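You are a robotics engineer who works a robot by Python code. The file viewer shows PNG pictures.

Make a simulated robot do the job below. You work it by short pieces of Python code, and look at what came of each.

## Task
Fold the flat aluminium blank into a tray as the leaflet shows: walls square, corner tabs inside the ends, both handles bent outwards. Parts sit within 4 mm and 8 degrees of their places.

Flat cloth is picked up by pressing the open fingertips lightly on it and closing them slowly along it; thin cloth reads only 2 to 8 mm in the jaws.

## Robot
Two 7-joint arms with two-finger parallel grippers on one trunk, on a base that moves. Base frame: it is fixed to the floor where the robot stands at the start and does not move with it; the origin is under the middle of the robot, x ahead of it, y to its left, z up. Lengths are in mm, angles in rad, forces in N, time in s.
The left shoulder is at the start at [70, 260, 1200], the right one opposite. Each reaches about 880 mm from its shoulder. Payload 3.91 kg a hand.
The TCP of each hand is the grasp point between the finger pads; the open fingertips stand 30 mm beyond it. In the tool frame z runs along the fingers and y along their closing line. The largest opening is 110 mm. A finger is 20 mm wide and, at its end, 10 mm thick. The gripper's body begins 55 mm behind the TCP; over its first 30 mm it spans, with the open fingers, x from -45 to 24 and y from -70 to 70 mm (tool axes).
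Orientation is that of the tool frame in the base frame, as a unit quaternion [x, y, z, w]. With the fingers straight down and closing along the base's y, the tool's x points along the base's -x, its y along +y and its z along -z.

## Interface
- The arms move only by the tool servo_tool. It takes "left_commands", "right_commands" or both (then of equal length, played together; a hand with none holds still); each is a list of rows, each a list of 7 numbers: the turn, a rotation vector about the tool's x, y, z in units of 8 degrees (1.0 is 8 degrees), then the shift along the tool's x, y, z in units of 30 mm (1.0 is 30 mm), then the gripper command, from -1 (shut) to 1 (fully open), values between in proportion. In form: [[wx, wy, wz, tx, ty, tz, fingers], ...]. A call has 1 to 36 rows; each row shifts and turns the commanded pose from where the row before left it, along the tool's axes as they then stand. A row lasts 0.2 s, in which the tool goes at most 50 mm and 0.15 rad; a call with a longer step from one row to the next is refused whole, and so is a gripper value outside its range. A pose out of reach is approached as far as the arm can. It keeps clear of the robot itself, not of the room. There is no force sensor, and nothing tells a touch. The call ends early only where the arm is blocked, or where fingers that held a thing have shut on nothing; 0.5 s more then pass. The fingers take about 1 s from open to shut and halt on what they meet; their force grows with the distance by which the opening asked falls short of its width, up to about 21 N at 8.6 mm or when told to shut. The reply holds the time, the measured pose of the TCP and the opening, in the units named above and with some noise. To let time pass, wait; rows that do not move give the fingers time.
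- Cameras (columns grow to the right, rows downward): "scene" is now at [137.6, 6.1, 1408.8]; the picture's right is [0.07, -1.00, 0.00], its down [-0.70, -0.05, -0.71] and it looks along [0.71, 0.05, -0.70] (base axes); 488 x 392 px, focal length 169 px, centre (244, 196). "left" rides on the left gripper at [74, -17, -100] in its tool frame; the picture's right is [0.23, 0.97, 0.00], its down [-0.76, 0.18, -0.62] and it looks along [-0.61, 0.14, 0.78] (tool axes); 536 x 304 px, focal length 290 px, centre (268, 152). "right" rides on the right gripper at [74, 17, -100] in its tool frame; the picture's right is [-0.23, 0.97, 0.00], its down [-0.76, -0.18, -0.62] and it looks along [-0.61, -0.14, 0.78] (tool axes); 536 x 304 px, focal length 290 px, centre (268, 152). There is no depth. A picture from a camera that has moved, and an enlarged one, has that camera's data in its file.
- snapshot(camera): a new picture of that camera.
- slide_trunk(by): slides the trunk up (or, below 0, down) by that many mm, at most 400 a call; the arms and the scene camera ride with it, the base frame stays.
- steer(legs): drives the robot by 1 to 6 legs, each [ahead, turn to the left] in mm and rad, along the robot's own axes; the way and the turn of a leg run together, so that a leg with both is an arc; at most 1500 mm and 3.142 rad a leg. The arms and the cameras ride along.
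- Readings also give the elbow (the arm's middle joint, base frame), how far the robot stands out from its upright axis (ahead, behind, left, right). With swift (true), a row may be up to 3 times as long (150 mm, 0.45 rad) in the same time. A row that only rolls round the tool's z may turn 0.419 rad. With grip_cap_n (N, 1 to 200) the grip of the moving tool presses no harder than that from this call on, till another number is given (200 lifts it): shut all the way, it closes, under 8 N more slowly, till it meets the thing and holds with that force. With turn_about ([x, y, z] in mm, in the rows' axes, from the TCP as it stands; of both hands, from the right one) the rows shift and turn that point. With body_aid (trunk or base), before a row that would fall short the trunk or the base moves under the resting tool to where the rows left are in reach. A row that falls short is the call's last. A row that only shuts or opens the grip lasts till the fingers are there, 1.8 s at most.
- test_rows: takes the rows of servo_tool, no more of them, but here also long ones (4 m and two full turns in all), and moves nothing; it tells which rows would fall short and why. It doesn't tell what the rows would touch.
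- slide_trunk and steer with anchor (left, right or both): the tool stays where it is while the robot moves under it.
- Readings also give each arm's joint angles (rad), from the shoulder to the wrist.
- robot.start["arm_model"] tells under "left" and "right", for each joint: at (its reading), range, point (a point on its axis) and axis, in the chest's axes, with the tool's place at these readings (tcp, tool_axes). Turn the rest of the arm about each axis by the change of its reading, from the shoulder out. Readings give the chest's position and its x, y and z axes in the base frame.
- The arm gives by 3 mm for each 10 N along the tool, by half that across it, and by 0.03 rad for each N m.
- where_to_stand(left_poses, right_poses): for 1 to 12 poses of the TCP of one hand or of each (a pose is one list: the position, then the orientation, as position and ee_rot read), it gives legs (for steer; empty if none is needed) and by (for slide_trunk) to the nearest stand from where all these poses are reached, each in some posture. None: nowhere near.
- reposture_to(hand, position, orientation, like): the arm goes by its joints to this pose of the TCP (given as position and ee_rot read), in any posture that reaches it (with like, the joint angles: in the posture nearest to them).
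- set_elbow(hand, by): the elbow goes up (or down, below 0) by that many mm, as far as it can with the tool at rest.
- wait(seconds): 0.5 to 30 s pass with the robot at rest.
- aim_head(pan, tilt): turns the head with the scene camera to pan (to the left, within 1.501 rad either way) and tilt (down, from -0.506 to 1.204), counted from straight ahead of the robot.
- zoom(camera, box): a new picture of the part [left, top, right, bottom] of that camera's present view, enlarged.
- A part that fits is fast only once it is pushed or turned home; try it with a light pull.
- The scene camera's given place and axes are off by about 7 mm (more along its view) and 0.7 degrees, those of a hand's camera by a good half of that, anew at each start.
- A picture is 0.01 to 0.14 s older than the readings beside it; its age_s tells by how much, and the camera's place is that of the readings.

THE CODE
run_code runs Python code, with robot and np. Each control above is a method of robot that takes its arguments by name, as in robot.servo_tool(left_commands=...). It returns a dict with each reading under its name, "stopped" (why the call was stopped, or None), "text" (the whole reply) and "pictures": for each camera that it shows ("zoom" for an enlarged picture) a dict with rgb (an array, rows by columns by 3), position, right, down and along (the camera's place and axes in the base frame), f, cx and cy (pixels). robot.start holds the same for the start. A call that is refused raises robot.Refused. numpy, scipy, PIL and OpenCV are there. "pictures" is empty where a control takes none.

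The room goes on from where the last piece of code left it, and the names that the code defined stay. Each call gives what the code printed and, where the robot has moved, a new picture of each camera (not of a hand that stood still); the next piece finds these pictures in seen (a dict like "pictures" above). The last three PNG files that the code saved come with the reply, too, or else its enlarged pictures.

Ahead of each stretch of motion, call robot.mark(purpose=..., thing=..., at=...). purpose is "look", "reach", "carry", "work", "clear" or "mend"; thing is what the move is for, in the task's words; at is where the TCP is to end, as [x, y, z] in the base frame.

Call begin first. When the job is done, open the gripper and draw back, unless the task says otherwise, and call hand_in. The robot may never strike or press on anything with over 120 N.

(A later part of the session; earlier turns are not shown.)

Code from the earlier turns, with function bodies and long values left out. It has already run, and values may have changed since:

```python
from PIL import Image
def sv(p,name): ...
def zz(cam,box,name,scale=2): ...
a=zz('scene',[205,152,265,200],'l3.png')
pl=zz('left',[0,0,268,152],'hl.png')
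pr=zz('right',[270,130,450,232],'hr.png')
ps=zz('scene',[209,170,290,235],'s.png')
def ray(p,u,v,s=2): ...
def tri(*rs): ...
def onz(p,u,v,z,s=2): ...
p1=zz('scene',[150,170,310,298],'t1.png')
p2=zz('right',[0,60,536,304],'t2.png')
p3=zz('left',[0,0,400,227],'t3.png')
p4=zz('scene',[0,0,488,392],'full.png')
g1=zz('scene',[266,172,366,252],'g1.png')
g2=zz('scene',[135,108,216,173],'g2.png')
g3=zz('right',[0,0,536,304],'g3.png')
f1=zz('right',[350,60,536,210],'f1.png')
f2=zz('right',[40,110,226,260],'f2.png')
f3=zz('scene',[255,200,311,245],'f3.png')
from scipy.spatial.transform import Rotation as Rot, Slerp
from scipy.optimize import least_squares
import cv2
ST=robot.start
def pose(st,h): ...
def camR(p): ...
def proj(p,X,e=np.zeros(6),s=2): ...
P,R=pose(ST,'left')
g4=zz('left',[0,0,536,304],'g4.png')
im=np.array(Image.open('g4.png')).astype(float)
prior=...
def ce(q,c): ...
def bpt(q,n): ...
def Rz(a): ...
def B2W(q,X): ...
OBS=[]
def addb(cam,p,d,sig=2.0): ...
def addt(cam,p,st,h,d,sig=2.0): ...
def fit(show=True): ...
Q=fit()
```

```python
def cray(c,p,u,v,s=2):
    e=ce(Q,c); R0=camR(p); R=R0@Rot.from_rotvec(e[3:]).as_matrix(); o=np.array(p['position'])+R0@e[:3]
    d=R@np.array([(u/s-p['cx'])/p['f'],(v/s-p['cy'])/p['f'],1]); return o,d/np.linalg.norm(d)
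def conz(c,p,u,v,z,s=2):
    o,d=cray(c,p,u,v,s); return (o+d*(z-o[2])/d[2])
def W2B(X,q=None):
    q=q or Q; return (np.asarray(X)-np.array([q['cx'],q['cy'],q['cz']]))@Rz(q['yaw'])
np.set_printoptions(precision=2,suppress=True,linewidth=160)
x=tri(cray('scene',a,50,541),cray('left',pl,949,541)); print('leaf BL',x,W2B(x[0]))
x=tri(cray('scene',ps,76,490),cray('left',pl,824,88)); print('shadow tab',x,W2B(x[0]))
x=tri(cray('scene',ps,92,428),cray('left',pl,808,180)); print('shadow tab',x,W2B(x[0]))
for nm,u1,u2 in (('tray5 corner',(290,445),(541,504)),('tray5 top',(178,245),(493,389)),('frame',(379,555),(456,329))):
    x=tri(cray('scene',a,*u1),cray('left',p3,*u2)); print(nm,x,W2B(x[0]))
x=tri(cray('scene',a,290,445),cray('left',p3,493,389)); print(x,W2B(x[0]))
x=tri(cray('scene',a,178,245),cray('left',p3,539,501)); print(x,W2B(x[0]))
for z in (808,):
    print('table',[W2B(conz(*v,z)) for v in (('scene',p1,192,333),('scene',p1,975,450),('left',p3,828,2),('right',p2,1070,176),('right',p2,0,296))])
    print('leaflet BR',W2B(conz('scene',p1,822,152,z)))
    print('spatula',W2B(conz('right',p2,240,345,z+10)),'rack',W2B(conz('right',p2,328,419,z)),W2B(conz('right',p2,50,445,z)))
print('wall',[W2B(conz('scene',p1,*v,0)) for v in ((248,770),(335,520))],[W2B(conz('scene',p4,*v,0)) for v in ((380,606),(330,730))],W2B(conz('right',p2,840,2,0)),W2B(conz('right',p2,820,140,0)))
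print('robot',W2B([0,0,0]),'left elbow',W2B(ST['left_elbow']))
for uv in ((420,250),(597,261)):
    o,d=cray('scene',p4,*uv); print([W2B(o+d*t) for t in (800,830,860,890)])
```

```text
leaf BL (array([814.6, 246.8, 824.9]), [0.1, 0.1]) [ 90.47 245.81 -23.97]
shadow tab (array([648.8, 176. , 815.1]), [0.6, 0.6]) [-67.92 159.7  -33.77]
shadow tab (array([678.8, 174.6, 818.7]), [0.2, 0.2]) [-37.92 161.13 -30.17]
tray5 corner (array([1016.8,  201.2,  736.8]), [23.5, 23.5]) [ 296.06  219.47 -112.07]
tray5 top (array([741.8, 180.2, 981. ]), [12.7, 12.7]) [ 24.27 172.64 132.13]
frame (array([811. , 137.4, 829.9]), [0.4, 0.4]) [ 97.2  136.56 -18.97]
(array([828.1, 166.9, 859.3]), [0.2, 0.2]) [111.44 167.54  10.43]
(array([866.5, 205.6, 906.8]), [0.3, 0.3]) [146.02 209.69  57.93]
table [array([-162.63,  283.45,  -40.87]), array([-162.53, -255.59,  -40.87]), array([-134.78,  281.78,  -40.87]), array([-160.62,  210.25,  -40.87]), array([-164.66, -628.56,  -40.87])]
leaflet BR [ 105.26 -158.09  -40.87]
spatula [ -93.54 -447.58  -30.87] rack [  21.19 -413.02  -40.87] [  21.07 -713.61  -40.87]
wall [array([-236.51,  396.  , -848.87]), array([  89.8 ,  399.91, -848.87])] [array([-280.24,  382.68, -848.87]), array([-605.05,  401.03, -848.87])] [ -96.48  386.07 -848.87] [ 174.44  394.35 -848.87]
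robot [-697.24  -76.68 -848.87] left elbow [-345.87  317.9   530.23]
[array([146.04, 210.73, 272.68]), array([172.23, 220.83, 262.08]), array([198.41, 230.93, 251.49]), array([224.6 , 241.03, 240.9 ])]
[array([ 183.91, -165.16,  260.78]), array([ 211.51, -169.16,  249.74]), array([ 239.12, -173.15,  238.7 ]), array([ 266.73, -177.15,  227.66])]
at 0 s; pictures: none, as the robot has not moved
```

```python
AM=ST['arm_model']
def rodr(ax,an):
    K=np.array([[0,-ax[2],ax[1]],[ax[2],0,-ax[0]],[-ax[1],ax[0],0]]); return np.eye(3)+np.sin(an)*K+(1-np.cos(an))*K@K
AMn={h:{k:np.array(v,float) for k,v in AM[h].items()} for h in AM}
for h in AMn: AMn[h]['axis']/=np.linalg.norm(AMn[h]['axis'],axis=1)[:,None]
def fk(h,q):
    m=AMn[h]; R=np.eye(3); t=np.zeros(3); ps_=[]; ax=[]
    for i in range(7):
        ps_.append(R@m['point'][i]+t); ax.append(R@m['axis'][i])
        Ri=rodr(m['axis'][i],q[i]-m['at'][i]); t=t+R@(m['point'][i]-Ri@m['point'][i]); R=R@Ri
    return R@m['tcp']+t, R@m['tool_axes'].T, np.array(ps_), np.array(ax)
def ik(h,P,R,q0,it=60,mg=0.03):
    m=AMn[h]; lo=m['range'][:,0]+mg; hi=m['range'][:,1]-mg; q=np.clip(np.array(q0,float),lo,hi)
    for k in range(it):
        p,Rc,pp,ax=fk(h,q); e=np.r_[(P-p)/300,Rot.from_matrix(R@Rc.T).as_rotvec()]
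        n=np.linalg.norm(e)
        if n<5e-4: return q
        J=np.vstack([np.cross(ax,p-pp).T/300,ax.T])
        if n>0.5: e*=0.5/n
        dq=J.T@np.linalg.solve(J@J.T+1e-3*np.eye(6),e)
        bl=((q<=lo)&(dq<0))|((q>=hi)&(dq>0))
        if bl.any():
            J[:,bl]=0; dq=J.T@np.linalg.solve(J@J.T+1e-3*np.eye(6),e)
        q=np.clip(q+dq,lo,hi)
    return None
rng=np.random.default_rng(0)
def iks(h,P,R,n=20):
    m=AMn[h]; out=[]
    for i in range(n):
        q=ik(h,P,R,rng.uniform(m['range'][:,0],m['range'][:,1])*0.7+0.3*m['range'].mean(1))
        if q is not None: out.append(q)
    return out
def margin(h,q): r=AMn[h]['range']; return np.minimum(q-r[:,0],r[:,1]-q).min()
def toolR(az,tilt,roll=0):
    # fingers point at azimuth az (deg, blank frame), tilt deg below horizontal; roll 0: camera on top, closing line level
    az,tilt,roll=np.radians([az,tilt,roll])
    z=np.array([np.cos(az)*np.cos(tilt),np.sin(az)*np.cos(tilt),-np.sin(tilt)]); x=np.array([np.cos(az)*np.sin(tilt),np.sin(az)*np.sin(tilt),np.cos(tilt)])
    return np.array([x,np.cross(z,x),z]).T@Rz(roll)
for h in AM: print(h,fk(h,np.zeros(7))[0],fk(h,np.zeros(7))[2],fk(h,np.zeros(7))[3],fk(h,np.zeros(7))[1])
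import time
def report(base,zc,cases,n=14):
    Rb=Rz(np.radians(base[2])); ob=np.array([base[0],base[1],zc-849])
    for nm,h,tip,o in cases:
        R=toolR(*o); P=np.array(tip)-30*R[:,2]
        S_=iks(h,Rb.T@(P-ob),Rb.T@R,n)
        if not S_: print('  ',nm,h,'none'); continue
        q=max(S_,key=lambda q:margin(h,q)); pp=fk(h,q)[2]@Rb.T+ob
        ey=[(Rb@fk(h,s)[2][3]+ob)[1] for s in S_]
        print('  ',nm,h,len(S_),'mg %.2f'%margin(h,q),q,'el',pp[3].round(),'wr',pp[4].round(),'elY %d..%d'%(min(ey),max(ey)))
cases=[('tabNR','right',(-76,-102,-15),(90,40)),('tabFR','right',(74,-80,10),(90,40)),('tabNL','left',(-76,102,-15),(-90,40)),('tabFL','left',(74,102,-15),(-90,40)),
('endL','left',(0,152,-15),(-90,40)),('endLx','left',(-42,125,-15),(0,40)),('hL','left',(10,85,63),(0,0)),('hR','right',(10,-85,63),(0,0)),('hL30','left',(0,85,63),(0,30)),('holdL','left',(0,-40,0),(-90,70)),('holdR','right',(0,40,0),(90,70))]
t0=time.time()
for base,zc in (((-480,-100,0),1200),((-480,-100,0),1050)):
    print(base,zc); report(base,zc,cases)
print(time.time()-t0)
```

```text
left [  70.09  259.95 -877.9 ] [[  69.8   187.7     0.1 ]
 [  69.8   260.1     0.1 ]
 [  69.85  260.08 -113.37]
 [ 100.94  260.08 -378.32]
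 [  70.04  260.03 -610.41]
 [  70.07  259.96 -687.9 ]
 [  70.02  259.95 -742.9 ]] [[ 0. -1.  0.]
 [ 1.  0.  0.]
 [-0.  0.  1.]
 [-0. -1.  0.]
 [ 1. -0.  0.]
 [-0. -1.  0.]
 [-0.  0.  1.]] [[-1.  0.  0.]
 [ 0.  1. -0.]
 [-0. -0. -1.]]
right [  69.97 -260.11 -877.81] [[  69.8  -187.8     0.1 ]
 [  69.8  -260.2     0.1 ]
 [  69.86 -260.2  -113.38]
 [ 100.91 -260.17 -378.22]
 [  69.95 -260.16 -610.25]
 [  69.94 -260.15 -687.81]
 [  69.95 -260.13 -742.81]] [[ 0. -1.  0.]
 [-1.  0. -0.]
 [ 0. -0. -1.]
 [-0. -1.  0.]
 [-1.  0. -0.]
 [ 0. -1.  0.]
 [ 0. -0. -1.]] [[-1. -0.  0.]
 [-0.  1. -0.]
 [-0. -0. -1.]]
(-480, -100, 0) 1200
   tabNR right 7 mg 0.47 [ 1.1   0.63 -1.58  2.05 -0.61 -0.18 -2.04] el [-122. -558.  203.] wr [ -64. -333.  171.] elY -557..-488
   tabFR right 9 mg 0.57 [ 1.49  0.4  -1.99  1.55 -0.3   0.27 -1.9 ] el [ -53. -482.  309.] wr [  54. -301.  205.] elY -481..-431
   tabNL left 6 mg 0.48 [ 1.25  1.1  -1.8   2.03 -0.51  0.25 -2.31] el [-225.  484.  283.] wr [-90. 320. 185.] elY 204..484
   tabFL left 5 mg 0.62 [ 1.32  0.82 -1.72  1.47 -0.65  0.55 -2.38] el [-140.  416.  276.] wr [ 46. 302. 191.] elY 387..416
   endL left 6 mg 0.56 [ 1.21  1.05 -1.62  1.7  -0.7   0.48 -2.44] el [-209.  472.  274.] wr [-23. 355. 192.] elY 445..472
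   endLx left 7 mg 0.07 [ 1.12  0.81 -1.93  2.44 -0.39 -1.61 -0.93] el [-159.  413.  219.] wr [-179.  187.  160.] elY 18..418
   hL left 1 mg 0.04 [ 0.21  0.48 -1.31  2.23  1.4  -0.36  2.97] el [-331.  308.   10.] wr [-282.   80.   36.] elY 307..307
   hR right 4 mg 0.24 [-0.01 -0.16 -1.07  1.88  1.09 -0.14  2.71] el [-398. -274.  -18.] wr [-287.  -81.   53.] elY -301..-272
   hL30 left 4 mg 0.04 [ 1.58  0.5  -2.42  2.47  0.13 -1.76 -0.97] el [-68. 323. 330.] wr [-156.  148.  203.] elY 323..387
   holdL left 4 mg 0.16 [ 1.32  0.42 -1.44  1.83 -1.3  -0.14 -1.8 ] el [-62. 286. 266.] wr [ 11.  64. 278.] elY 281..285
   holdR right 4 mg 0.29 [ 1.51 -0.11 -1.75  1.41 -1.04 -0.02 -1.62] el [ -39. -288.  323.] wr [  1. -62. 280.] elY -288..-206
(-480, -100, 0) 1050
   tabNR right 4 mg 0.26 [ 1.13  0.56 -1.01  2.26 -1.17 -0.1  -1.61] el [-100. -538.   73.] wr [ -69. -330.  176.] elY -540..-504
   tabFR right 7 mg 0.50 [ 1.43  0.46 -1.31  1.65 -0.97  0.21 -1.91] el [ -60. -500.  159.] wr [  58. -303.  204.] elY -500..-438
   tabNL left 6 mg 0.22 [ 0.84  1.05 -0.6   2.23 -1.24  0.34 -2.  ] el [-241.  479.   84.] wr [-100.  319.  182.] elY 189..492
   tabFL left 6 mg 0.58 [ 1.53  0.9  -1.56  1.65 -0.89  0.58 -2.2 ] el [-152.  438.  192.] wr [ 40. 304. 187.] elY 368..438
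   endL left 6 mg 0.41 [ 1.3   1.12 -1.22  1.88 -1.06  0.53 -2.24] el [-222.  488.  160.] wr [-31. 356. 188.] elY 429..487
   endLx left none
   hL left none
   hR right 4 mg 0.03 [ 0.22 -0.35 -1.18  2.2   1.43 -0.35  2.15] el [-324. -204. -134.] wr [-283.  -63.   48.] elY -204..-197
   hL30 left none
   holdL left 6 mg 0.54 [ 2.04  0.38 -2.01  1.97 -0.81  0.29 -1.48] el [-82. 275. 353.] wr [-22.  62. 276.] elY 230..289
   holdR right 3 mg 0.31 [ 1.85 -0.09 -1.7   1.51 -1.07  0.25 -1.44] el [ -49. -294.  299.] wr [-19. -63. 276.] elY -294..-293
4.237976312637329
at 0 s; pictures: none, as the robot has not moved
```

```python
cases=[('tabNR','right',(-76,-102,-15),(90,40)),('tabFR','right',(74,-80,10),(90,40)),('tabNL','left',(-76,102,-15),(-90,45)),('tabFL','left',(74,102,-15),(-90,45)),
('endL','left',(0,152,-15),(-90,50)),('endLx','left',(-42,125,-15),(0,40)),('hL','left',(0,85,63),(0,10)),('hR','right',(0,-85,63),(0,10)),('hRl','left',(0,-85,63),(0,10)),('sideN','left',(-95,0,-15),(0,40)),('sideNr','right',(-95,0,-15),(0,40)),('holdL','left',(0,-40,0),(-90,70)),('holdR','right',(30,60,0),(90,65)),('vertL','left',(0,85,55),(0,90)),('vertR','right',(0,-85,55),(0,90))]
for base,zc in (((-480,-260,0),1150),((-520,-260,10),1150),((-480,-300,15),1150),((-560,-180,0),1100)):
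    print(base,zc); report(base,zc,cases,16)
```

```text
(-480, -260, 0) 1150
   tabNR right 6 mg 0.59 [ 1.11  0.19 -1.41  1.87 -0.83 -0.35 -1.82] el [ -70. -562.  137.] wr [ -50. -331.  168.] elY -561..-448
   tabFR right 8 mg 0.47 [ 1.43  0.06 -1.7   1.32 -0.57  0.17 -1.85] el [ -35. -514.  245.] wr [  61. -305.  203.] elY -514..-471
   tabNL left 5 mg 0.40 [ 0.94  1.35 -1.13  1.86 -1.06  0.52 -2.6 ] el [-313.  363.  246.] wr [-96. 282. 212.] elY 149..362
   tabFL left 5 mg 0.26 [ 1.47  0.97 -1.73  1.25 -1.04  0.77 -2.74] el [-172.  294.  272.] wr [ 53. 262. 215.] elY 281..294
   endL left 10 mg 0.34 [ 1.71  1.17 -2.08  1.53 -0.89  0.71 -2.66] el [-238.  339.  311.] wr [-23. 297. 227.] elY 191..340
   endLx left 12 mg 0.05 [ 0.51  1.44 -1.2   2.47 -0.01 -1.02 -1.61] el [-363.  372.  239.] wr [-243.  191.  151.] elY -116..371
   hL left 6 mg 0.04 [-0.32  0.48  0.06  2.48  0.01 -0.78 -2.66] el [-485.  177.  -26.] wr [-279.  110.   63.] elY 147..266
   hR right none
   hRl left 3 mg 0.03 [-0.3  -0.37 -0.19  2.48  0.2  -0.78  2.61] el [-485. -143.  -43.] wr [-279. -112.   65.] elY -142..-68
   sideN left none
   sideNr right none
   holdL left 11 mg 0.47 [ 1.73  0.8  -1.91  1.99 -1.    0.15 -1.95] el [-128.  252.  337.] wr [-11.  57. 280.] elY -114..252
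   holdR right none
   vertL left 12 mg 0.28 [ 2.13  0.76 -2.29  1.99 -1.13  0.24 -0.44] el [-154.  245.  438.] wr [-17.  77. 350.] elY -55..265
   vertR right none
(-520, -260, 10) 1150
   tabNR right 8 mg 0.58 [ 1.16  0.4  -1.45  1.93 -0.73 -0.33 -1.78] el [ -59. -564.  160.] wr [ -52. -330.  170.] elY -563..-470
   tabFR right 8 mg 0.56 [ 1.59  0.25 -2.01  1.41 -0.27  0.22 -1.65] el [ -27. -503.  294.] wr [  57. -306.  201.] elY -503..-454
   tabNL left 5 mg 0.25 [ 1.25  0.96 -1.35  1.53 -1.21  0.55 -2.71] el [-319.  337.  231.] wr [-93. 278. 213.] elY 156..336
   tabFL left 4 mg 0.05 [ 1.52  0.39 -2.07  0.56 -1.09  1.19 -2.95] el [-163.  187.  269.] wr [ 60. 228. 211.] elY 185..231
   endL left 2 mg 0.15 [ 1.56  0.74 -1.89  1.09 -1.1   0.82 -2.85] el [-242.  290.  290.] wr [-16. 286. 229.] elY 285..290
   endLx left 11 mg 0.26 [ 0.47  0.9  -0.52  2.25 -1.07 -0.96 -1.28] el [-413.  314.   92.] wr [-233.  186.  169.] elY -82..359
   hL left 10 mg 0.25 [ 0.74  0.93 -1.51  2.27  0.98 -0.83 -2.59] el [-379.  318.  116.] wr [-276.  115.   62.] elY -86..318
   hR right none
   hRl left 4 mg 0.26 [ 0.21  0.11 -0.91  2.25  1.05 -0.81  2.67] el [-404.   40.  -66.] wr [-278. -110.   61.] elY -59..171
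   sideN left 11 mg 0.04 [ 0.29  0.65 -0.85  2.47  0.12 -1.52 -2.36] el [-426.  235.    5.] wr [-302.   55.   87.] elY -125..282
   sideNr right none
   holdL left 3 mg 0.52 [ 1.78  0.44 -2.04  1.63 -0.87  0.35 -2.06] el [-177.  205.  362.] wr [-23.  48. 280.] elY 204..212
   holdR right none
   vertL left 9 mg 0.07 [ 1.84  0.5  -1.88  1.55 -1.39  0.24 -0.71] el [-193.  221.  383.] wr [-14.  73. 350.] elY -55..222
   vertR right 5 mg 0.10 [ 1.82 -0.3  -1.89  1.03 -1.36  0.4  -0.06] el [ -91. -307.  380.] wr [-30. -83. 346.] elY -306..-301
(-480, -300, 15) 1150
   tabNR right 10 mg 0.49 [ 0.99  0.35 -1.25  2.02 -0.92 -0.54 -1.72] el [ -19. -552.  108.] wr [ -37. -325.  165.] elY -554..-358
   tabFR right 6 mg 0.73 [ 1.28  0.34 -1.43  1.54 -0.73 -0.08 -1.85] el [  21. -535.  201.] wr [  80. -309.  200.] elY -535..-457
   tabNL left 9 mg 0.20 [ 1.32  0.94 -1.46  1.49 -1.23  0.61 -2.81] el [-320.  309.  243.] wr [-91. 272. 215.] elY 294..308
   tabFL left 5 mg 0.34 [ 1.59  0.44 -2.22  0.78 -0.72  1.21 -2.66] el [-176.  196.  288.] wr [ 40. 232. 206.] elY 112..210
   endL left none
   endLx left 10 mg 0.27 [ 0.41  0.94 -0.48  2.25 -0.98 -0.86 -1.42] el [-442.  288.   98.] wr [-244.  183.  166.] elY -60..336
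   hL left 7 mg 0.24 [ 0.79  1.01 -1.57  2.27  0.84 -0.75 -2.44] el [-403.  305.  142.] wr [-279.  119.   71.] elY 87..305
   hR right none
   hRl left 6 mg 0.18 [ 0.11  0.15 -0.83  2.33  0.83 -0.85  2.77] el [-428.   18.  -72.] wr [-276. -106.   57.] elY -137..172
   sideN left none
   sideNr right none
   holdL left 4 mg 0.47 [ 1.81  0.45 -2.09  1.7  -0.83  0.36 -2.1 ] el [-182.  193.  371.] wr [-23.  47. 280.] elY 145..206
   holdR right 8 mg 0.03 [ 1.58 -0.37 -1.79  0.77 -0.98  0.21 -1.64] el [ -58. -285.  298.] wr [ 13. -64. 269.] elY -286..-284
   vertL left 2 mg 0.07 [ 1.83  0.52 -1.87  1.6  -1.4   0.22 -0.76] el [-199.  211.  382.] wr [-12.  73. 351.] elY 151..211
   vertR right 4 mg 0.13 [ 1.85 -0.27 -1.89  1.19 -1.31  0.39  0.16] el [ -45. -319.  391.] wr [-29. -90. 347.] elY -319..-301
(-560, -180, 0) 1100
   tabNR right 10 mg 0.68 [ 1.37  0.39 -1.54  1.83 -0.71 -0.02 -1.8 ] el [-136. -556.  181.] wr [ -75. -330.  176.] elY -556..-468
   tabFR right 4 mg 0.50 [ 1.68  0.13 -2.07  1.19 -0.24  0.54 -1.65] el [-112. -461.  279.] wr [  34. -297.  197.] elY -460..-416
   tabNL left 8 mg 0.57 [ 1.51  1.13 -1.65  1.82 -0.9   0.53 -2.32] el [-301.  409.  237.] wr [-105.  286.  207.] elY 167..409
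   tabFL left 6 mg 0.19 [ 1.5   0.67 -1.57  0.92 -1.27  0.74 -2.8 ] el [-175.  291.  230.] wr [ 57. 264. 216.] elY 280..298
   endL left 6 mg 0.30 [ 1.55  0.96 -1.62  1.38 -1.16  0.62 -2.61] el [-247.  371.  244.] wr [-23. 304. 227.] elY 195..371
   endLx left 10 mg 0.10 [ 0.21 -0.21  0.29  2.41  0.1  -1.73  2.68] el [-382.    9. -106.] wr [-245.   91.   66.] elY -43..361
   hL left 10 mg 0.10 [ 0.16 -0.27  0.42  2.41 -0.7  -1.07 -2.9 ] el [-405.  -10. -108.] wr [-265.  101.   43.] elY -41..338
   hR right 6 mg 0.08 [ 1.37 -0.1  -1.86  1.83  0.02 -1.92 -1.3 ] el [-125. -374.  170.] wr [-187. -155.  115.] elY -377..-343
   hRl left 9 mg 0.19 [ 0.23 -0.21 -0.75  2.26  1.26 -0.76  2.19] el [-384.  -21.  -99.] wr [-277. -128.   80.] elY -71..202
   sideN left none
   sideNr right none
   holdL left 3 mg 0.39 [ 1.77  0.52 -1.83  1.66 -1.07  0.3  -1.94] el [-153.  243.  313.] wr [-21.  53. 279.] elY 243..245
   holdR right none
   vertL left 3 mg 0.07 [ 2.25  0.38 -2.5   1.7  -0.86  0.54 -0.34] el [-195.  202.  456.] wr [-37.  72. 342.] elY -33..201
   vertR right none
at 0 s; pictures: none, as the robot has not moved
```

```python
cases=[('tabNR','right',(-76,-80,40),(90,25,-90)),('tabFR','right',(70,-80,40),(85,25,-90)),('sideF','right',(50,-40,40),(85,22,-110)),('sideF2','right',(10,-50,70),(90,22,-150)),('sideN2','right',(-20,-50,70),(90,22,-50)),('endR','right',(0,-110,35),(90,22,-90)),
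('hR0','right',(0,-85,85),(0,70,180)),('hR1','right',(0,-88,51),(70,-5,-90)),
('tabNL','left',(-65,85,15),(-55,40,90)),('tabFL','left',(85,85,15),(-55,45,90)),('endL','left',(-20,115,35),(-35,22,90)),('hL0','left',(-10,85,60),(0,40,180)),('hL1','left',(-10,95,51),(-40,-4,90)),
('holdL','left',(0,-30,0),(-70,55,90)),('holdR','right',(20,50,0),(90,55,-90))]
for base,zc in (((-500,-260,10),1200),((-480,-260,12),1280),((-440,-290,20),1280),((-520,-230,12),1280)):
    print(base,zc); report(base,zc,cases,24)
```

```text
(-500, -260, 10) 1200
   tabNR right 8 mg 0.49 [ 0.58  0.26 -0.78  1.91 -0.97 -0.4   2.47] el [-154. -541.   53.] wr [ -52. -352.  146.] elY -584..-460
   tabFR right 4 mg 0.38 [ 1.07  0.38 -1.35  1.52 -0.48 -0.    2.63] el [ -51. -561.  182.] wr [  47. -349.  166.] elY -560..-426
   sideF right 8 mg 0.70 [ 1.    0.3  -1.3   1.5  -0.46 -0.06  2.22] el [ -61. -532.  157.] wr [  30. -316.  149.] elY -531..-362
   sideF2 right 9 mg 0.77 [ 1.15  0.37 -1.5   1.67 -0.35 -0.04  1.68] el [ -40. -553.  204.] wr [  13. -326.  180.] elY -553..-454
   sideN2 right 17 mg 0.35 [ 1.42  0.33 -2.    1.77  0.07 -0.11 -2.65] el [ -14. -536.  283.] wr [ -12. -326.  180.] elY -557..-416
   endR right 7 mg 0.61 [ 0.7   0.38 -0.85  1.71 -0.84 -0.12  2.39] el [-121. -577.   90.] wr [   7. -388.  141.] elY -603..-474
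   hR0 right 5 mg 0.09 [ 1.85 -0.31 -1.91  1.45 -1.3  -0.01 -2.78] el [ -75. -305.  440.] wr [-101.  -85.  365.] elY -305..-289
   hR1 right 7 mg 0.77 [ 0.47  0.37 -1.09  1.74  0.03  0.    2.16] el [-191. -582.   35.] wr [-101. -367.   25.] elY -582..-396
   tabNL left 3 mg 0.33 [ 1.27  1.22 -1.74  1.99 -0.41  0.11  2.67] el [-387.  374.  299.] wr [-200.  265.  209.] elY 301..373
   tabFL left 10 mg 0.49 [ 1.08  0.8  -1.11  1.42 -0.98  0.13  2.48] el [-268.  302.  231.] wr [-40. 248. 230.] elY 248..301
   endL left 7 mg 0.52 [ 0.09  0.89 -0.16  1.96 -0.7  -0.05  2.48] el [-475.  305.  114.] wr [-245.  276.  144.] elY 195..373
   hL0 left 13 mg 0.21 [ 1.03  0.92 -1.18  2.3  -1.14 -1.02  2.34] el [-307.  326.  232.] wr [-180.  132.  263.] elY -98..333
   hL1 left 10 mg 0.75 [ 0.04  0.76 -0.21  1.74 -0.42  0.44  2.25] el [-480.  268.   75.] wr [-246.  266.   56.] elY 123..330
   holdL left 3 mg 0.25 [ 1.05  0.68 -1.09  1.74 -1.21 -0.09  2.61] el [-242.  271.  209.] wr [-54. 135. 242.] elY 252..270
   holdR right 12 mg 0.19 [ 1.23 -0.21 -1.29  0.93 -1.04 -0.23  2.63] el [ -65. -338.  236.] wr [  36. -127.  237.] elY -341..-293
(-480, -260, 12) 1280
   tabNR right 5 mg 0.68 [ 0.5   0.36 -0.97  1.83 -0.67 -0.33  2.27] el [-151. -568.  120.] wr [ -60. -354.  147.] elY -583..-529
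   tabFR right 4 mg 0.52 [ 0.57  0.18 -0.58  1.38 -0.95 -0.24  2.04] el [-126. -502.  130.] wr [  54. -354.  150.] elY -501..-466
   sideF right 7 mg 0.73 [ 0.96  0.33 -1.54  1.44 -0.18  0.    2.2 ] el [ -43. -528.  221.] wr [  26. -315.  152.] elY -527..-362
   sideF2 right 15 mg 0.79 [ 1.02  0.39 -1.59  1.61 -0.2  -0.03  1.54] el [ -33. -548.  240.] wr [  12. -326.  180.] elY -548..-407
   sideN2 right 14 mg 0.28 [ 0.39  0.01 -0.38  1.6  -1.16 -0.43  2.73] el [-192. -458.   92.] wr [  -6. -330.  152.] elY -550..-411
   endR right 7 mg 0.74 [ 0.63  0.45 -1.04  1.64 -0.6  -0.04  2.27] el [-113. -590.  155.] wr [   2. -387.  144.] elY -595..-492
   hR0 right 5 mg 0.09 [ 1.7  -0.31 -2.    1.49 -1.26 -0.15 -2.7 ] el [ -45. -288.  464.] wr [-91. -80. 367.] elY -297..-272
   hR1 right 10 mg 0.75 [ 0.36  0.35 -1.12  1.58  0.11  0.19  2.07] el [-196. -573.   95.] wr [-108. -364.   38.] elY -572..-365
   tabNL left 5 mg 0.65 [ 0.44  1.01 -0.76  1.84 -0.79  0.04  2.35] el [-418.  336.  243.] wr [-197.  269.  208.] elY 244..362
   tabFL left 9 mg 0.61 [ 0.98  0.74 -1.17  1.31 -0.85  0.14  2.35] el [-265.  290.  273.] wr [-39. 248. 230.] elY -34..301
   endL left 7 mg 0.72 [ 0.05  0.81 -0.25  1.79 -0.62  0.03  2.26] el [-480.  279.  165.] wr [-246.  272.  148.] elY 138..359
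   hL0 left 15 mg 0.33 [ 0.28  0.73 -0.55  2.18 -0.65 -1.08  1.36] el [-412.  267.  158.] wr [-216.  152.  214.] elY 38..338
   hL1 left 6 mg 0.85 [ 0.05  0.62 -0.19  1.5  -0.62  0.56  1.99] el [-466.  228.  121.] wr [-241.  267.   69.] elY 185..320
   holdL left 9 mg 0.46 [ 1.11  0.68 -1.5   1.67 -0.85 -0.05  2.54] el [-234.  276.  294.] wr [-56. 133. 242.] elY 218..278
   holdR right 15 mg 0.24 [ 1.1  -0.16 -1.39  0.94 -0.89 -0.26  2.58] el [ -53. -341.  269.] wr [  37. -128.  236.] elY -341..-286
(-440, -290, 20) 1280
   tabNR right 4 mg 0.54 [ 0.29  0.35 -0.83  1.97 -0.65 -0.5   2.2 ] el [-131. -570.   90.] wr [ -54. -354.  134.] elY -570..-510
   tabFR right 8 mg 0.76 [ 0.5   0.36 -0.74  1.65 -0.71 -0.29  2.23] el [ -65. -551.  125.] wr [  60. -354.  148.] elY -571..-405
   sideF right 8 mg 0.83 [ 0.77  0.43 -1.34  1.63 -0.22 -0.21  2.1 ] el [  -2. -545.  181.] wr [  38. -318.  141.] elY -545..-350
   sideF2 right 12 mg 0.74 [ 0.53  0.35 -0.86  1.77 -0.65 -0.32  1.25] el [ -60. -544.  127.] wr [  26. -329.  163.] elY -560..-421
   sideN2 right 8 mg 0.27 [ 0.23 -0.02 -0.26  1.8  -1.17 -0.57  2.74] el [-182. -458.   70.] wr [  -1. -329.  142.] elY -544..-456
   endR right 6 mg 0.70 [ 0.32  0.4  -0.66  1.82 -0.75 -0.26  2.16] el [-113. -586.  101.] wr [  11. -390.  130.] elY -616..-573
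   hR0 right 4 mg 0.07 [ 1.82 -0.34 -2.14  1.65 -1.14 -0.07 -2.4 ] el [ -15. -253.  501.] wr [-98. -81. 366.] elY -253..-246
   hR1 right 3 mg 0.59 [ 0.    0.19 -0.59  1.71 -0.26  0.1   1.73] el [-242. -553.   56.] wr [-103. -366.   33.] elY -556..-543
   tabNL left 4 mg 0.60 [ 0.89  1.04 -1.4   1.8  -0.55  0.17  2.4 ] el [-406.  330.  299.] wr [-200.  261.  212.] elY 270..334
   tabFL left 6 mg 0.34 [ 0.91  0.57 -0.9   1.18 -1.13  0.05  2.12] el [-269.  244.  241.] wr [-36. 254. 228.] elY -20..243
   endL left 11 mg 0.76 [ 0.19  0.81 -0.4   1.73 -0.67  0.1   2.24] el [-480.  255.  172.] wr [-247.  268.  152.] elY 135..334
   hL0 left 14 mg 0.35 [ 0.3   0.67 -0.52  2.16 -0.77 -1.    1.32] el [-430.  228.  147.] wr [-221.  148.  216.] elY 21..315
   hL1 left 5 mg 0.83 [ 0.24  0.76 -0.64  1.47 -0.3   0.69  2.17] el [-462.  242.  158.] wr [-244.  255.   72.] elY 205..291
   holdL left 7 mg 0.39 [ 1.36  0.58 -1.92  1.68 -0.59  0.08  2.61] el [-222.  261.  351.] wr [-62. 126. 245.] elY 200..260
   holdR right 17 mg 0.31 [ 0.86 -0.09 -0.97  1.14 -1.03 -0.67  2.46] el [ -30. -353.  199.] wr [  57. -136.  213.] elY -356..-275
(-520, -230, 12) 1280
   tabNR right 7 mg 0.70 [ 0.57  0.45 -1.    1.78 -0.66 -0.2   2.3 ] el [-168. -564.  144.] wr [ -66. -353.  155.] elY -573..-428
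   tabFR right 7 mg 0.69 [ 0.74  0.33 -0.87  1.3  -0.78  0.01  2.18] el [-120. -513.  175.] wr [  46. -348.  166.] elY -535..-453
   sideF right 10 mg 0.77 [ 0.97  0.37 -1.47  1.35 -0.25  0.12  2.17] el [ -81. -512.  226.] wr [  18. -312.  156.] elY -511..-313
   sideF2 right 8 mg 0.84 [ 0.98  0.44 -1.44  1.53 -0.33  0.08  1.48] el [ -79. -537.  235.] wr [   5. -324.  185.] elY -536..-395
   sideN2 right 14 mg 0.26 [ 1.32  0.38 -2.14  1.64  0.24  0.01 -2.74] el [ -36. -511.  325.] wr [ -21. -326.  182.] elY -542..-413
   endR right 4 mg 0.56 [ 0.89  0.56 -1.44  1.57 -0.31  0.15  2.44] el [-103. -585.  222.] wr [  -9. -382.  153.] elY -585..-531
   hR0 right 4 mg 0.17 [ 1.74 -0.23 -2.09  1.51 -1.16 -0.12 -2.76] el [ -69. -286.  479.] wr [-93. -82. 367.] elY -285..-248
   hR1 right 7 mg 0.80 [ 0.47  0.43 -1.2   1.52  0.18  0.26  2.2 ] el [-204. -563.  118.] wr [-112. -362.   41.] elY -562..-370
   tabNL left 8 mg 0.60 [ 0.53  0.88 -0.77  1.76 -0.87 -0.03  2.36] el [-418.  342.  221.] wr [-195.  273.  205.] elY 252..375
   tabFL left 13 mg 0.60 [ 1.03  0.61 -1.19  1.16 -0.87  0.14  2.33] el [-265.  286.  273.] wr [-38. 248. 231.] elY -7..295
   endL left 9 mg 0.77 [ 0.16  0.7  -0.3   1.74 -0.67 -0.06  2.24] el [-479.  286.  144.] wr [-245.  276.  143.] elY 245..375
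   hL0 left 17 mg 0.44 [ 0.15  0.18 -0.05  2.08 -0.84 -1.21  0.84] el [-435.  123.   68.] wr [-230.  139.  182.] elY -68..341
   hL1 left 9 mg 0.97 [ 0.16  0.6  -0.36  1.46 -0.49  0.52  2.03] el [-470.  255.  121.] wr [-242.  267.   66.] elY 134..318
   holdL left 13 mg 0.51 [ 1.08  0.54 -1.38  1.51 -0.94 -0.06  2.49] el [-245.  267.  277.] wr [-56. 134. 242.] elY -52..267
   holdR right 15 mg 0.29 [ 1.16 -0.11 -1.46  0.9  -0.87 -0.12  2.57] el [ -77. -329.  284.] wr [  28. -125.  240.] elY -328..-280
at 0 s; pictures: none, as the robot has not moved
```

```python
kn=zz('scene',[60,205,125,257],'knob.png')
robot.mark(purpose='look',thing='free floor on the way to the blank',at=list(ST['right_position']))
r=robot.aim_head(pan=-1.2,tilt=0.55); print(r['text'])
```

```text
t: 1.9
left_position: [607.1, 251.5, 1121.2]
left_ee_rot: [0.0, 1.0, -0.001, 0.0]
left_gripper_width: 110.1
left_joint angles: [2.128, 0.344, -2.075, 1.262, -1.459, 0.583, 2.388]
left_elbow: [387.0, 359.7, 1379.1]
right_position: [369.5, -112.9, 1093.4]
right_ee_rot: [0.0, 1.0, 0.001, 0.0]
right_gripper_width: 110.4
right_joint angles: [2.016, 0.33, -1.471, 2.295, -1.459, 0.473, -2.698]
right_elbow: [400.4, -356.9, 1360.3]
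trunk travel left (down, up): [-710.0, 230.0]
robot x, y, heading: [-2.8, 3.2, 0.001]
stands out: [661.0, 284.0, 446.0, 423.0]
chest position: [0.2, 0.3, 1200.9]
chest axes: [[1.0, 0.0, -0.0002], [0.0, 1.0, 0.0], [0.0002, 0.0, 1.0]]
head pan, tilt: [-1.201, 0.55]
at 2 s; pictures: scene, knob.png
```

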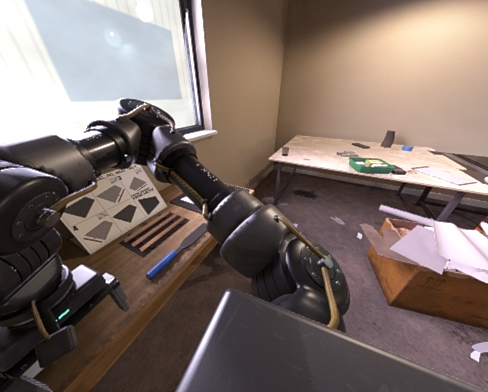

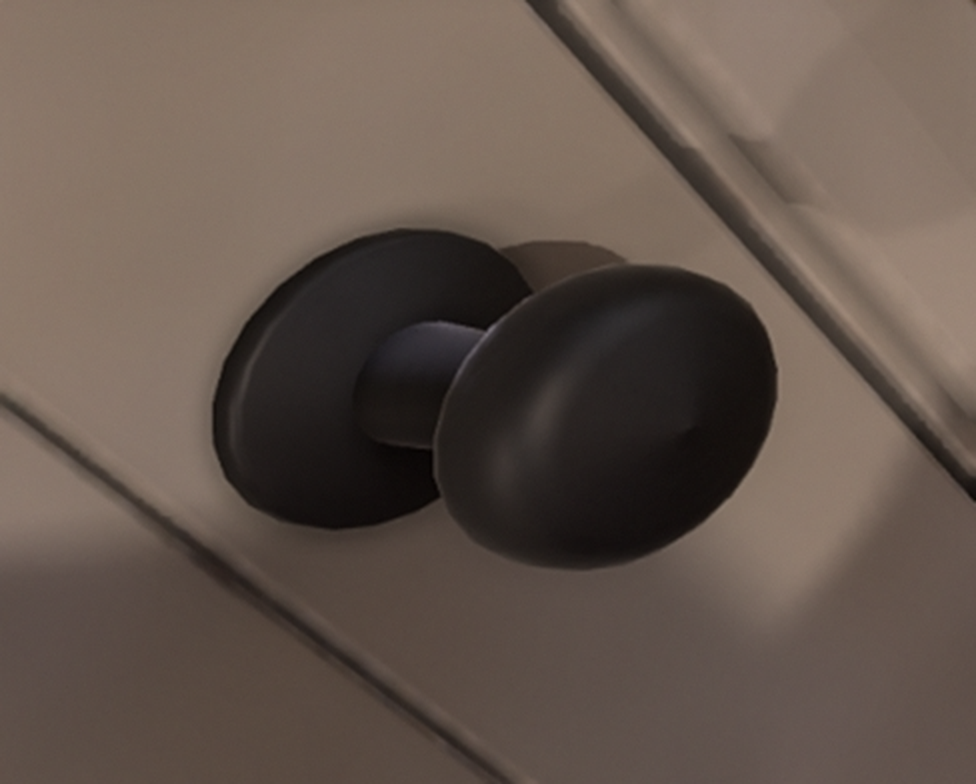

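```python
o,d=cray('scene',kn,375,378); ob=W2B(o); db=d@Rz(Q['yaw']); KN=ob+db*(405-ob[1])/db[1]; print('knob root',KN)
o,d=cray('scene',kn,685,432); db=d@Rz(Q['yaw']); print('knob tip',ob+db*(KN[2]-ob[2])/db[2])
def simlegs(p,legs):
    x,y,h=p
    for s,t in legs:
        c=s if abs(t)<1e-6 else 2*s/t*np.sin(t/2)
        x+=c*np.cos(h+t/2);y+=c*np.sin(h+t/2);h+=t
    return np.array([x,y,h])
goal=np.r_[B2W(Q,[-450,-300,0])[:2],np.radians(20)+Q['yaw']]
mk=lambda v:[[50,v[0]],[v[1],0],[60,v[2]]]
o=least_squares(lambda v:(simlegs([-2.8,3.2,0.001],mk(v))-goal)*[1,1,300],[-.9,230,1.2]); legs=[[float(a),float(b)] for a,b in mk(o.x)]; print(goal,legs)
robot.mark(purpose='reach',thing='the stand in front of the aluminium blank',at=[float(v) for v in B2W(Q,[-64,-280,324])])
robot.aim_head(pan=0.22,tilt=0.95)
r=robot.slide_trunk(by=80)
r=robot.steer(legs=legs); print(r['text']); CUR=r
```

```text
knob root [-366.65  405.    175.92]
knob tip [-367.08  342.18  175.92]
[ 225.09 -245.63    0.25] [[50.0, -0.9963841334877906], [245.09676104996825, 0.0], [60.0, 1.2500433486742784]]
t: 13.3
left_position: [749.0, 151.9, 1200.8]
left_ee_rot: [-0.129, 0.992, -0.001, 0.001]
left_gripper_width: 110.1
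left_joint angles: [2.122, 0.346, -2.066, 1.26, -1.466, 0.578, 2.384]
left_elbow: [510.0, 202.8, 1459.7]
right_position: [612.9, -261.1, 1172.9]
right_ee_rot: [-0.13, 0.992, 0.0, 0.0]
right_gripper_width: 110.4
right_joint angles: [2.012, 0.33, -1.47, 2.295, -1.461, 0.473, -2.698]
right_elbow: [704.9, -487.3, 1442.2]
trunk travel left (down, up): [-791.0, 149.0]
robot x, y, heading: [226.1, -247.4, 0.26]
stands out: [661.0, 284.0, 447.0, 422.0]
chest position: [226.0, -245.8, 1280.6]
chest axes: [[0.9664, 0.257, -0.0002], [-0.257, 0.9664, -0.0005], [0.0001, 0.0005, 1.0]]
head pan, tilt: [0.222, 0.949]
at 13 s; pictures: scene, right, left
```

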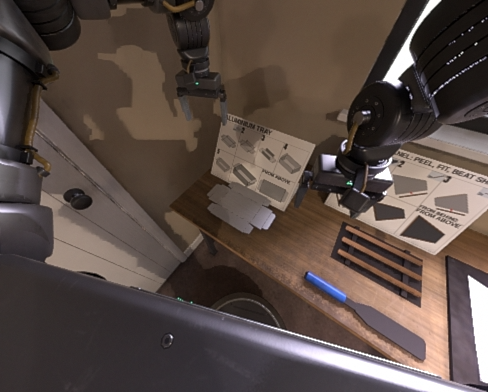

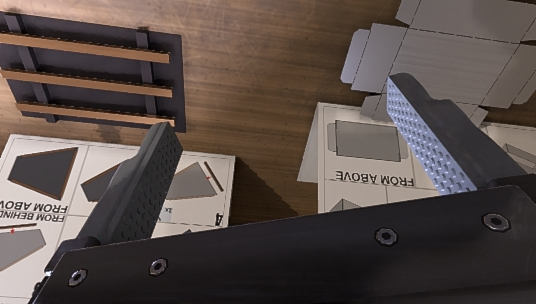

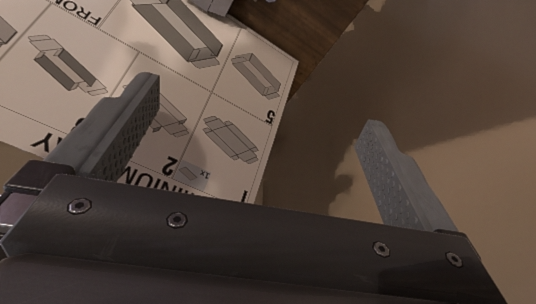

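```python
NAMES=[k+'_'+c for k in ('f','so','eo','ti','to','ht','hs','hb') for c in ('NL','NR','FL','FR')]
def shot(cam,box,name=None,gam=0.7,marks=None,lines=None):
    p=robot.zoom(camera=cam,box=[int(v) for v in box])['pictures']['zoom']; p['cam']=cam
    if name: draw(p,name,gam,marks,lines)
    return p
def draw(p,name,gam=0.7,marks=None,lines=None):
    cam=p['cam']
    im=cv2.resize(p['rgb'],None,fx=2,fy=2,interpolation=cv2.INTER_CUBIC); im=(255*(im/255.)**gam).astype(np.uint8)
    if marks is not None:
        for uv in proj(p,marks,ce(Q,cam)):
            if np.abs(uv).max()<5000: cv2.circle(im,tuple(np.round((uv-.5)*16).astype(int).tolist()),40,(255,0,0),1,cv2.LINE_AA,4)
    for L in (lines or []):
        uv=proj(p,L,ce(Q,cam))
        if np.abs(uv).max()<20000 and ((np.array(L)-p['position'])@p['along']).min()>5: cv2.polylines(im,[np.round((uv-.5)*16).astype(np.int32)],True,(0,255,0),1,cv2.LINE_AA,4)
    Image.fromarray(im).save(name); return im
def boxfor(cam,pts,pad=8):
    p=robot.snapshot(camera=cam)['pictures'][cam]; uv=proj(p,pts,ce(Q,cam),1); H,W=p['rgb'].shape[:2]
    lo=uv.min(0)-pad; hi=uv.max(0)+pad; c=(lo+hi)/2; k=min(1,max((hi-lo)[0]/W,(hi-lo)[1]/H,1/6)); s=np.array([W,H])*k
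    lo=np.clip(c-s/2,0,np.array([W,H])-s); return [lo[0],lo[1],lo[0]+s[0],lo[1]+s[1]]
M=B2W(Q,[bpt(Q,n) for n in NAMES])
s2=shot('scene',boxfor('scene',M,3),'a.png',marks=M)
r2=shot('right',[300,0,536,134],'b.png',marks=M)
l2=shot('left',[130,0,330,113],'c.png',marks=M)
```

```text
at 13 s; pictures: a.png, b.png, c.png
```

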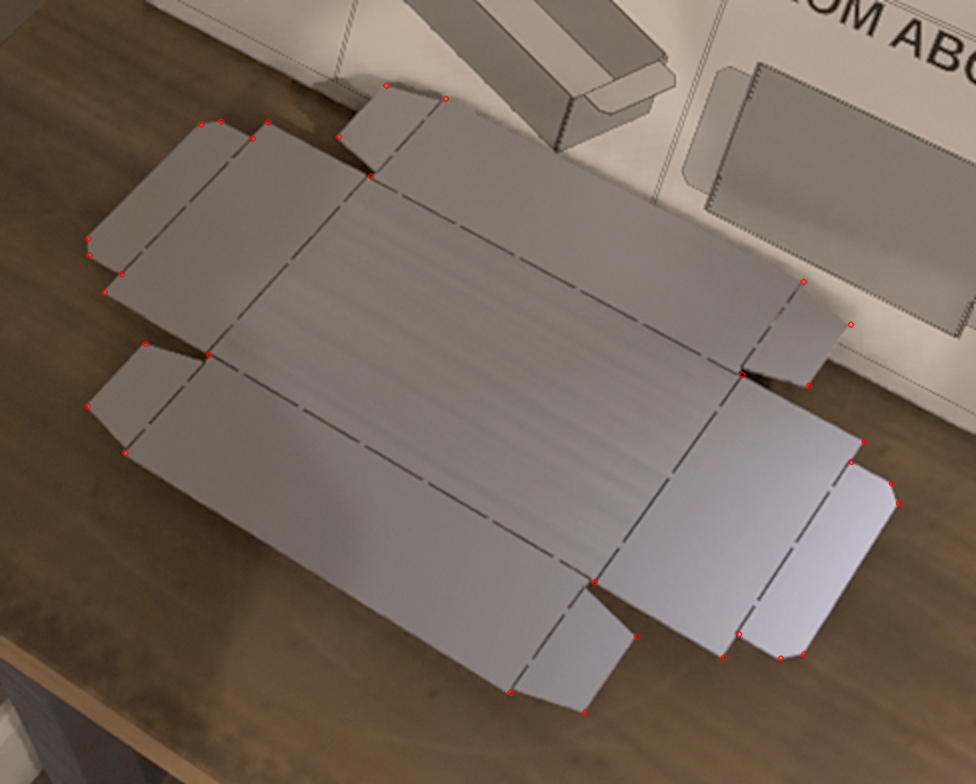

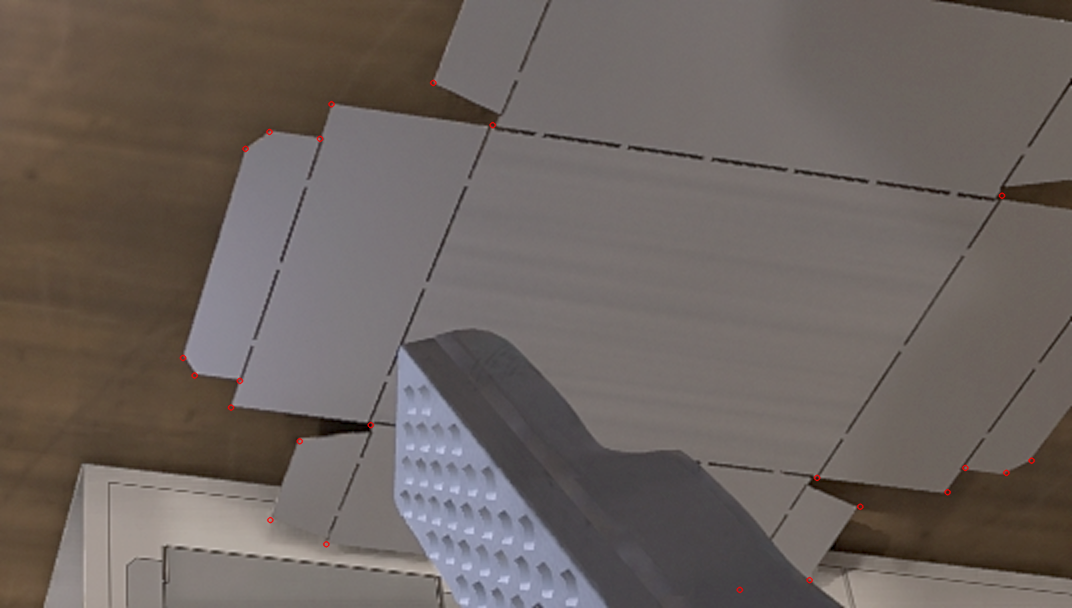

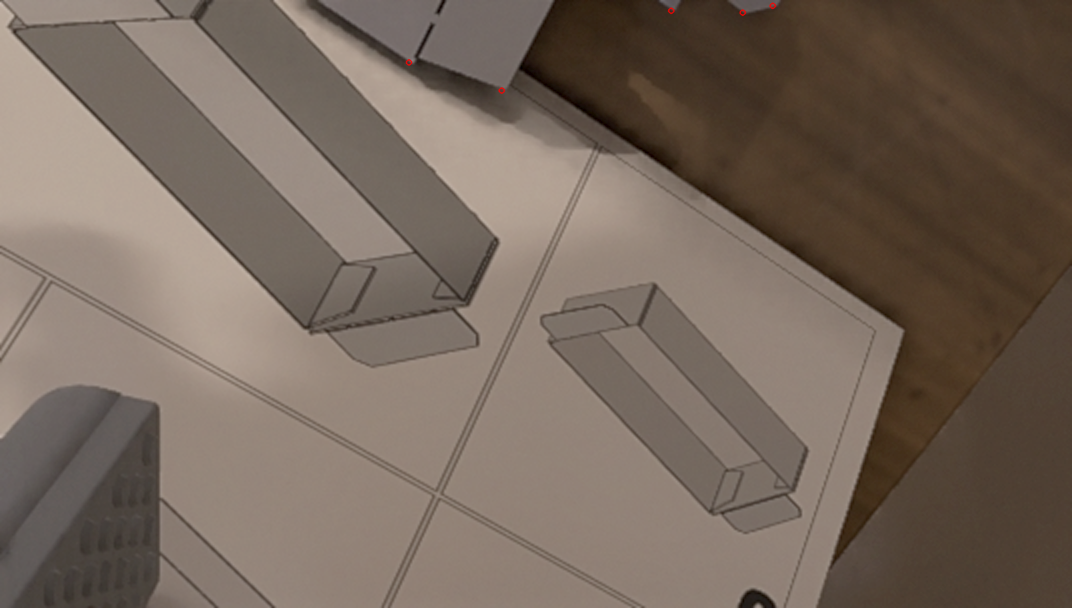

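```python
addb('scene',s2,dict(f_NL=(209,355),f_FL=(371,176),f_FR=(742,375),f_NR=(594,582),so_NL=(126,452),so_NR=(510,692),so_FL=(446,99),so_FR=(804,282),eo_NL=(105,292),eo_FL=(268,122),eo_FR=(864,442),eo_NR=(724,657),to_NR=(584,712),to_NL=(88,406),ht_NR=(804,655),ht_FR=(898,503)))
addb('right',r2,dict(f_NR=(493,126),f_NL=(1001,198),f_FL=(816,479),f_FR=(371,424),eo_NR=(333,104),eo_FR=(231,406),eo_FL=(947,493),ht_FR=(183,357),ti_NR=(434,83)))
addb('left',l2,dict(so_FL=(415,62),to_FL=(507,90)))
Q=fit()
LP=[]
for nm,rs in dict(BL=[('scene',a,50,541),('left',pl,949,541),('left',l2,904,331)],t5b=[('scene',a,290,445),('left',p3,493,389),('left',l2,654,283)],t5t=[('scene',a,178,245),('left',l2,713,514)],
   t6b=[('scene',s2,558,151),('scene',a,708,537)],t6t=[('scene',a,541,232),('left',l2,308,329)],fa=[('scene',s2,958,336),('right',r2,165,546),('scene',ps,896,212)],fa2=[('scene',s2,707,209),('right',r2,439,576),('scene',ps,635,184)],BR=[('right',r2,83,464),('scene',g1,190,222)]).items():
    x=tri(*[cray(*v) for v in rs]); print(nm,W2B(x[0]),x[1]); LP.append(W2B(x[0]))
# finger profile from the right camera on plane x=+10
P,R=pose(ST,'right')
for uv in ((471,65),(503,57),(532,50),(560,57),(600,95),(650,155),(722,160),(835,275),(1040,460),(880,495)):
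    o,d=cray('right',f1,*uv); o=R.T@(o-P); d=R.T@d; print(uv,o+d*(9.7-o[0])/d[0])
r3=shot('right',[130,0,400,153],'a.png'); s3=shot('scene',[290,200,440,320],'b.png')
def boxl(c):
    (x0,x1),(y0,y1),(z0,z1)=c
    return [np.array([[x0,y0,z],[x1,y0,z],[x1,y1,z],[x0,y1,z]]) for z in (z0,z1)]+[np.array([[x,y0,z0],[x,y1,z0],[x,y1,z1],[x,y0,z1]]) for x in (x0,x1)]
def hboxes(h,w):
    w=w/2; s=1 if h=='right' else -1
    return dict(tp=((-10,10),(w,w+10),(3,30)),tm=((-10,10),(-w-10,-w),(3,30)),fp=((-10,10),(w,w+16),(-55,3)),fm=((-10,10),(-w-16,-w),(-55,3)),
      rail=((-24,24),(-max(57,w+15),max(57,w+15)),(-78,-55)),body=((-32,32),(-57,57),(-112,-78)),mot=((-45,0),(-25,25),(-112,-70)),wr=((-45,45),(-45,45),(-230,-112)),cam=((30,100),(17*s-22,17*s+22),(-135,-88)))
P,R=pose(CUR,'left')
s4=shot('scene',[155,50,255,130],'c.png',lines=[P+L@R.T for b in hboxes('left',110).values() for L in boxl(b)])
```

```text
cx 700.9±0.48; cy 11.02±0.36; cz 849.2±1; yaw -0.09447±0.0011; a 50.65±0.2; b 84.34±0.19; hs 49.34±0.34; he 50.92±0.27; bt 82.98±0.25; tl 24.16±0.29; ti 59.91±0.33; to 92.4±0.32; hl 21.82±0.29; hw 40.28±0.29; hc 5.818±0.31; ae 50.24±0.23; sx 22.73±0.57; sy1 46.1±0.23; sy2 25.3±0.15; sz -63.15±0.87; tx 9.647±0.25; tz 29.91±0.65; ty 0.3657±0.31; scene0 2.918±0.71; scene1 -2.52±1; scene2 9.658±0.94; scene3 0.01115±0.0019; scene4 -0.006622±0.0013; scene5 -0.007457±0.00096; left0 1.586±0.23; left1 -0.2269±0.52; left2 -6.585±0.9; left3 0.004974±0.0018; left4 -0.001294±0.0014; left5 -0.0006886±0.0017; right0 -4.83±0.19; right1 -4.343±0.51; right2 0.3162±0.88; right3 0.004811±0.0019; right4 0.00551±0.0011; right5 -0.0001±0.00099
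rms 0.3758917015057865 [('left', 'so_FL', array([-1.5,  0.1])), ('left', 'to_FL', array([-1.3,  0. ])), ('scene', 'eo_FL', array([ 1.1, -0.1])), ('left', 'hb_FL', array([-1.1, -0.5])), ('left', 'f_NL', array([ 0.9, -0.1]))]
BL [ 91.99 246.15 -25.51] [0.4, 0.9, 0.6]
t5b [111.41 167.33  10.39] [0.4, 0.3, 0.1]
t5t [141.14 207.62  61.59] [0.0, 0.0]
t6b [104.72  31.2   -2.91] [0.2, 0.2]
t6t [148.1   91.76  75.29] [0.0, 0.0]
fa [ 107.52 -143.62    2.99] [0.5, 0.6, 0.1]
fa2 [108.23 -35.57   1.69] [0.6, 0.7, 0.1]
BR [ 105.86 -165.37  -45.31] [5.1, 5.1]
(471, 65) [ 9.7  55.46 29.88]
(503, 57) [ 9.7  59.16 30.21]
(532, 50) [ 9.7  62.48 30.46]
(560, 57) [ 9.7  64.47 27.44]
(600, 95) [ 9.7  64.82 17.35]
(650, 155) [ 9.7  64.27  4.11]
(722, 160) [ 9.7  69.41  0.91]
(835, 275) [  9.7   69.02 -18.66]
(1040, 460) [  9.7   69.81 -41.22]
(880, 495) [  9.7   59.39 -42.14]
at 13 s; pictures: a.png, b.png, c.png
```

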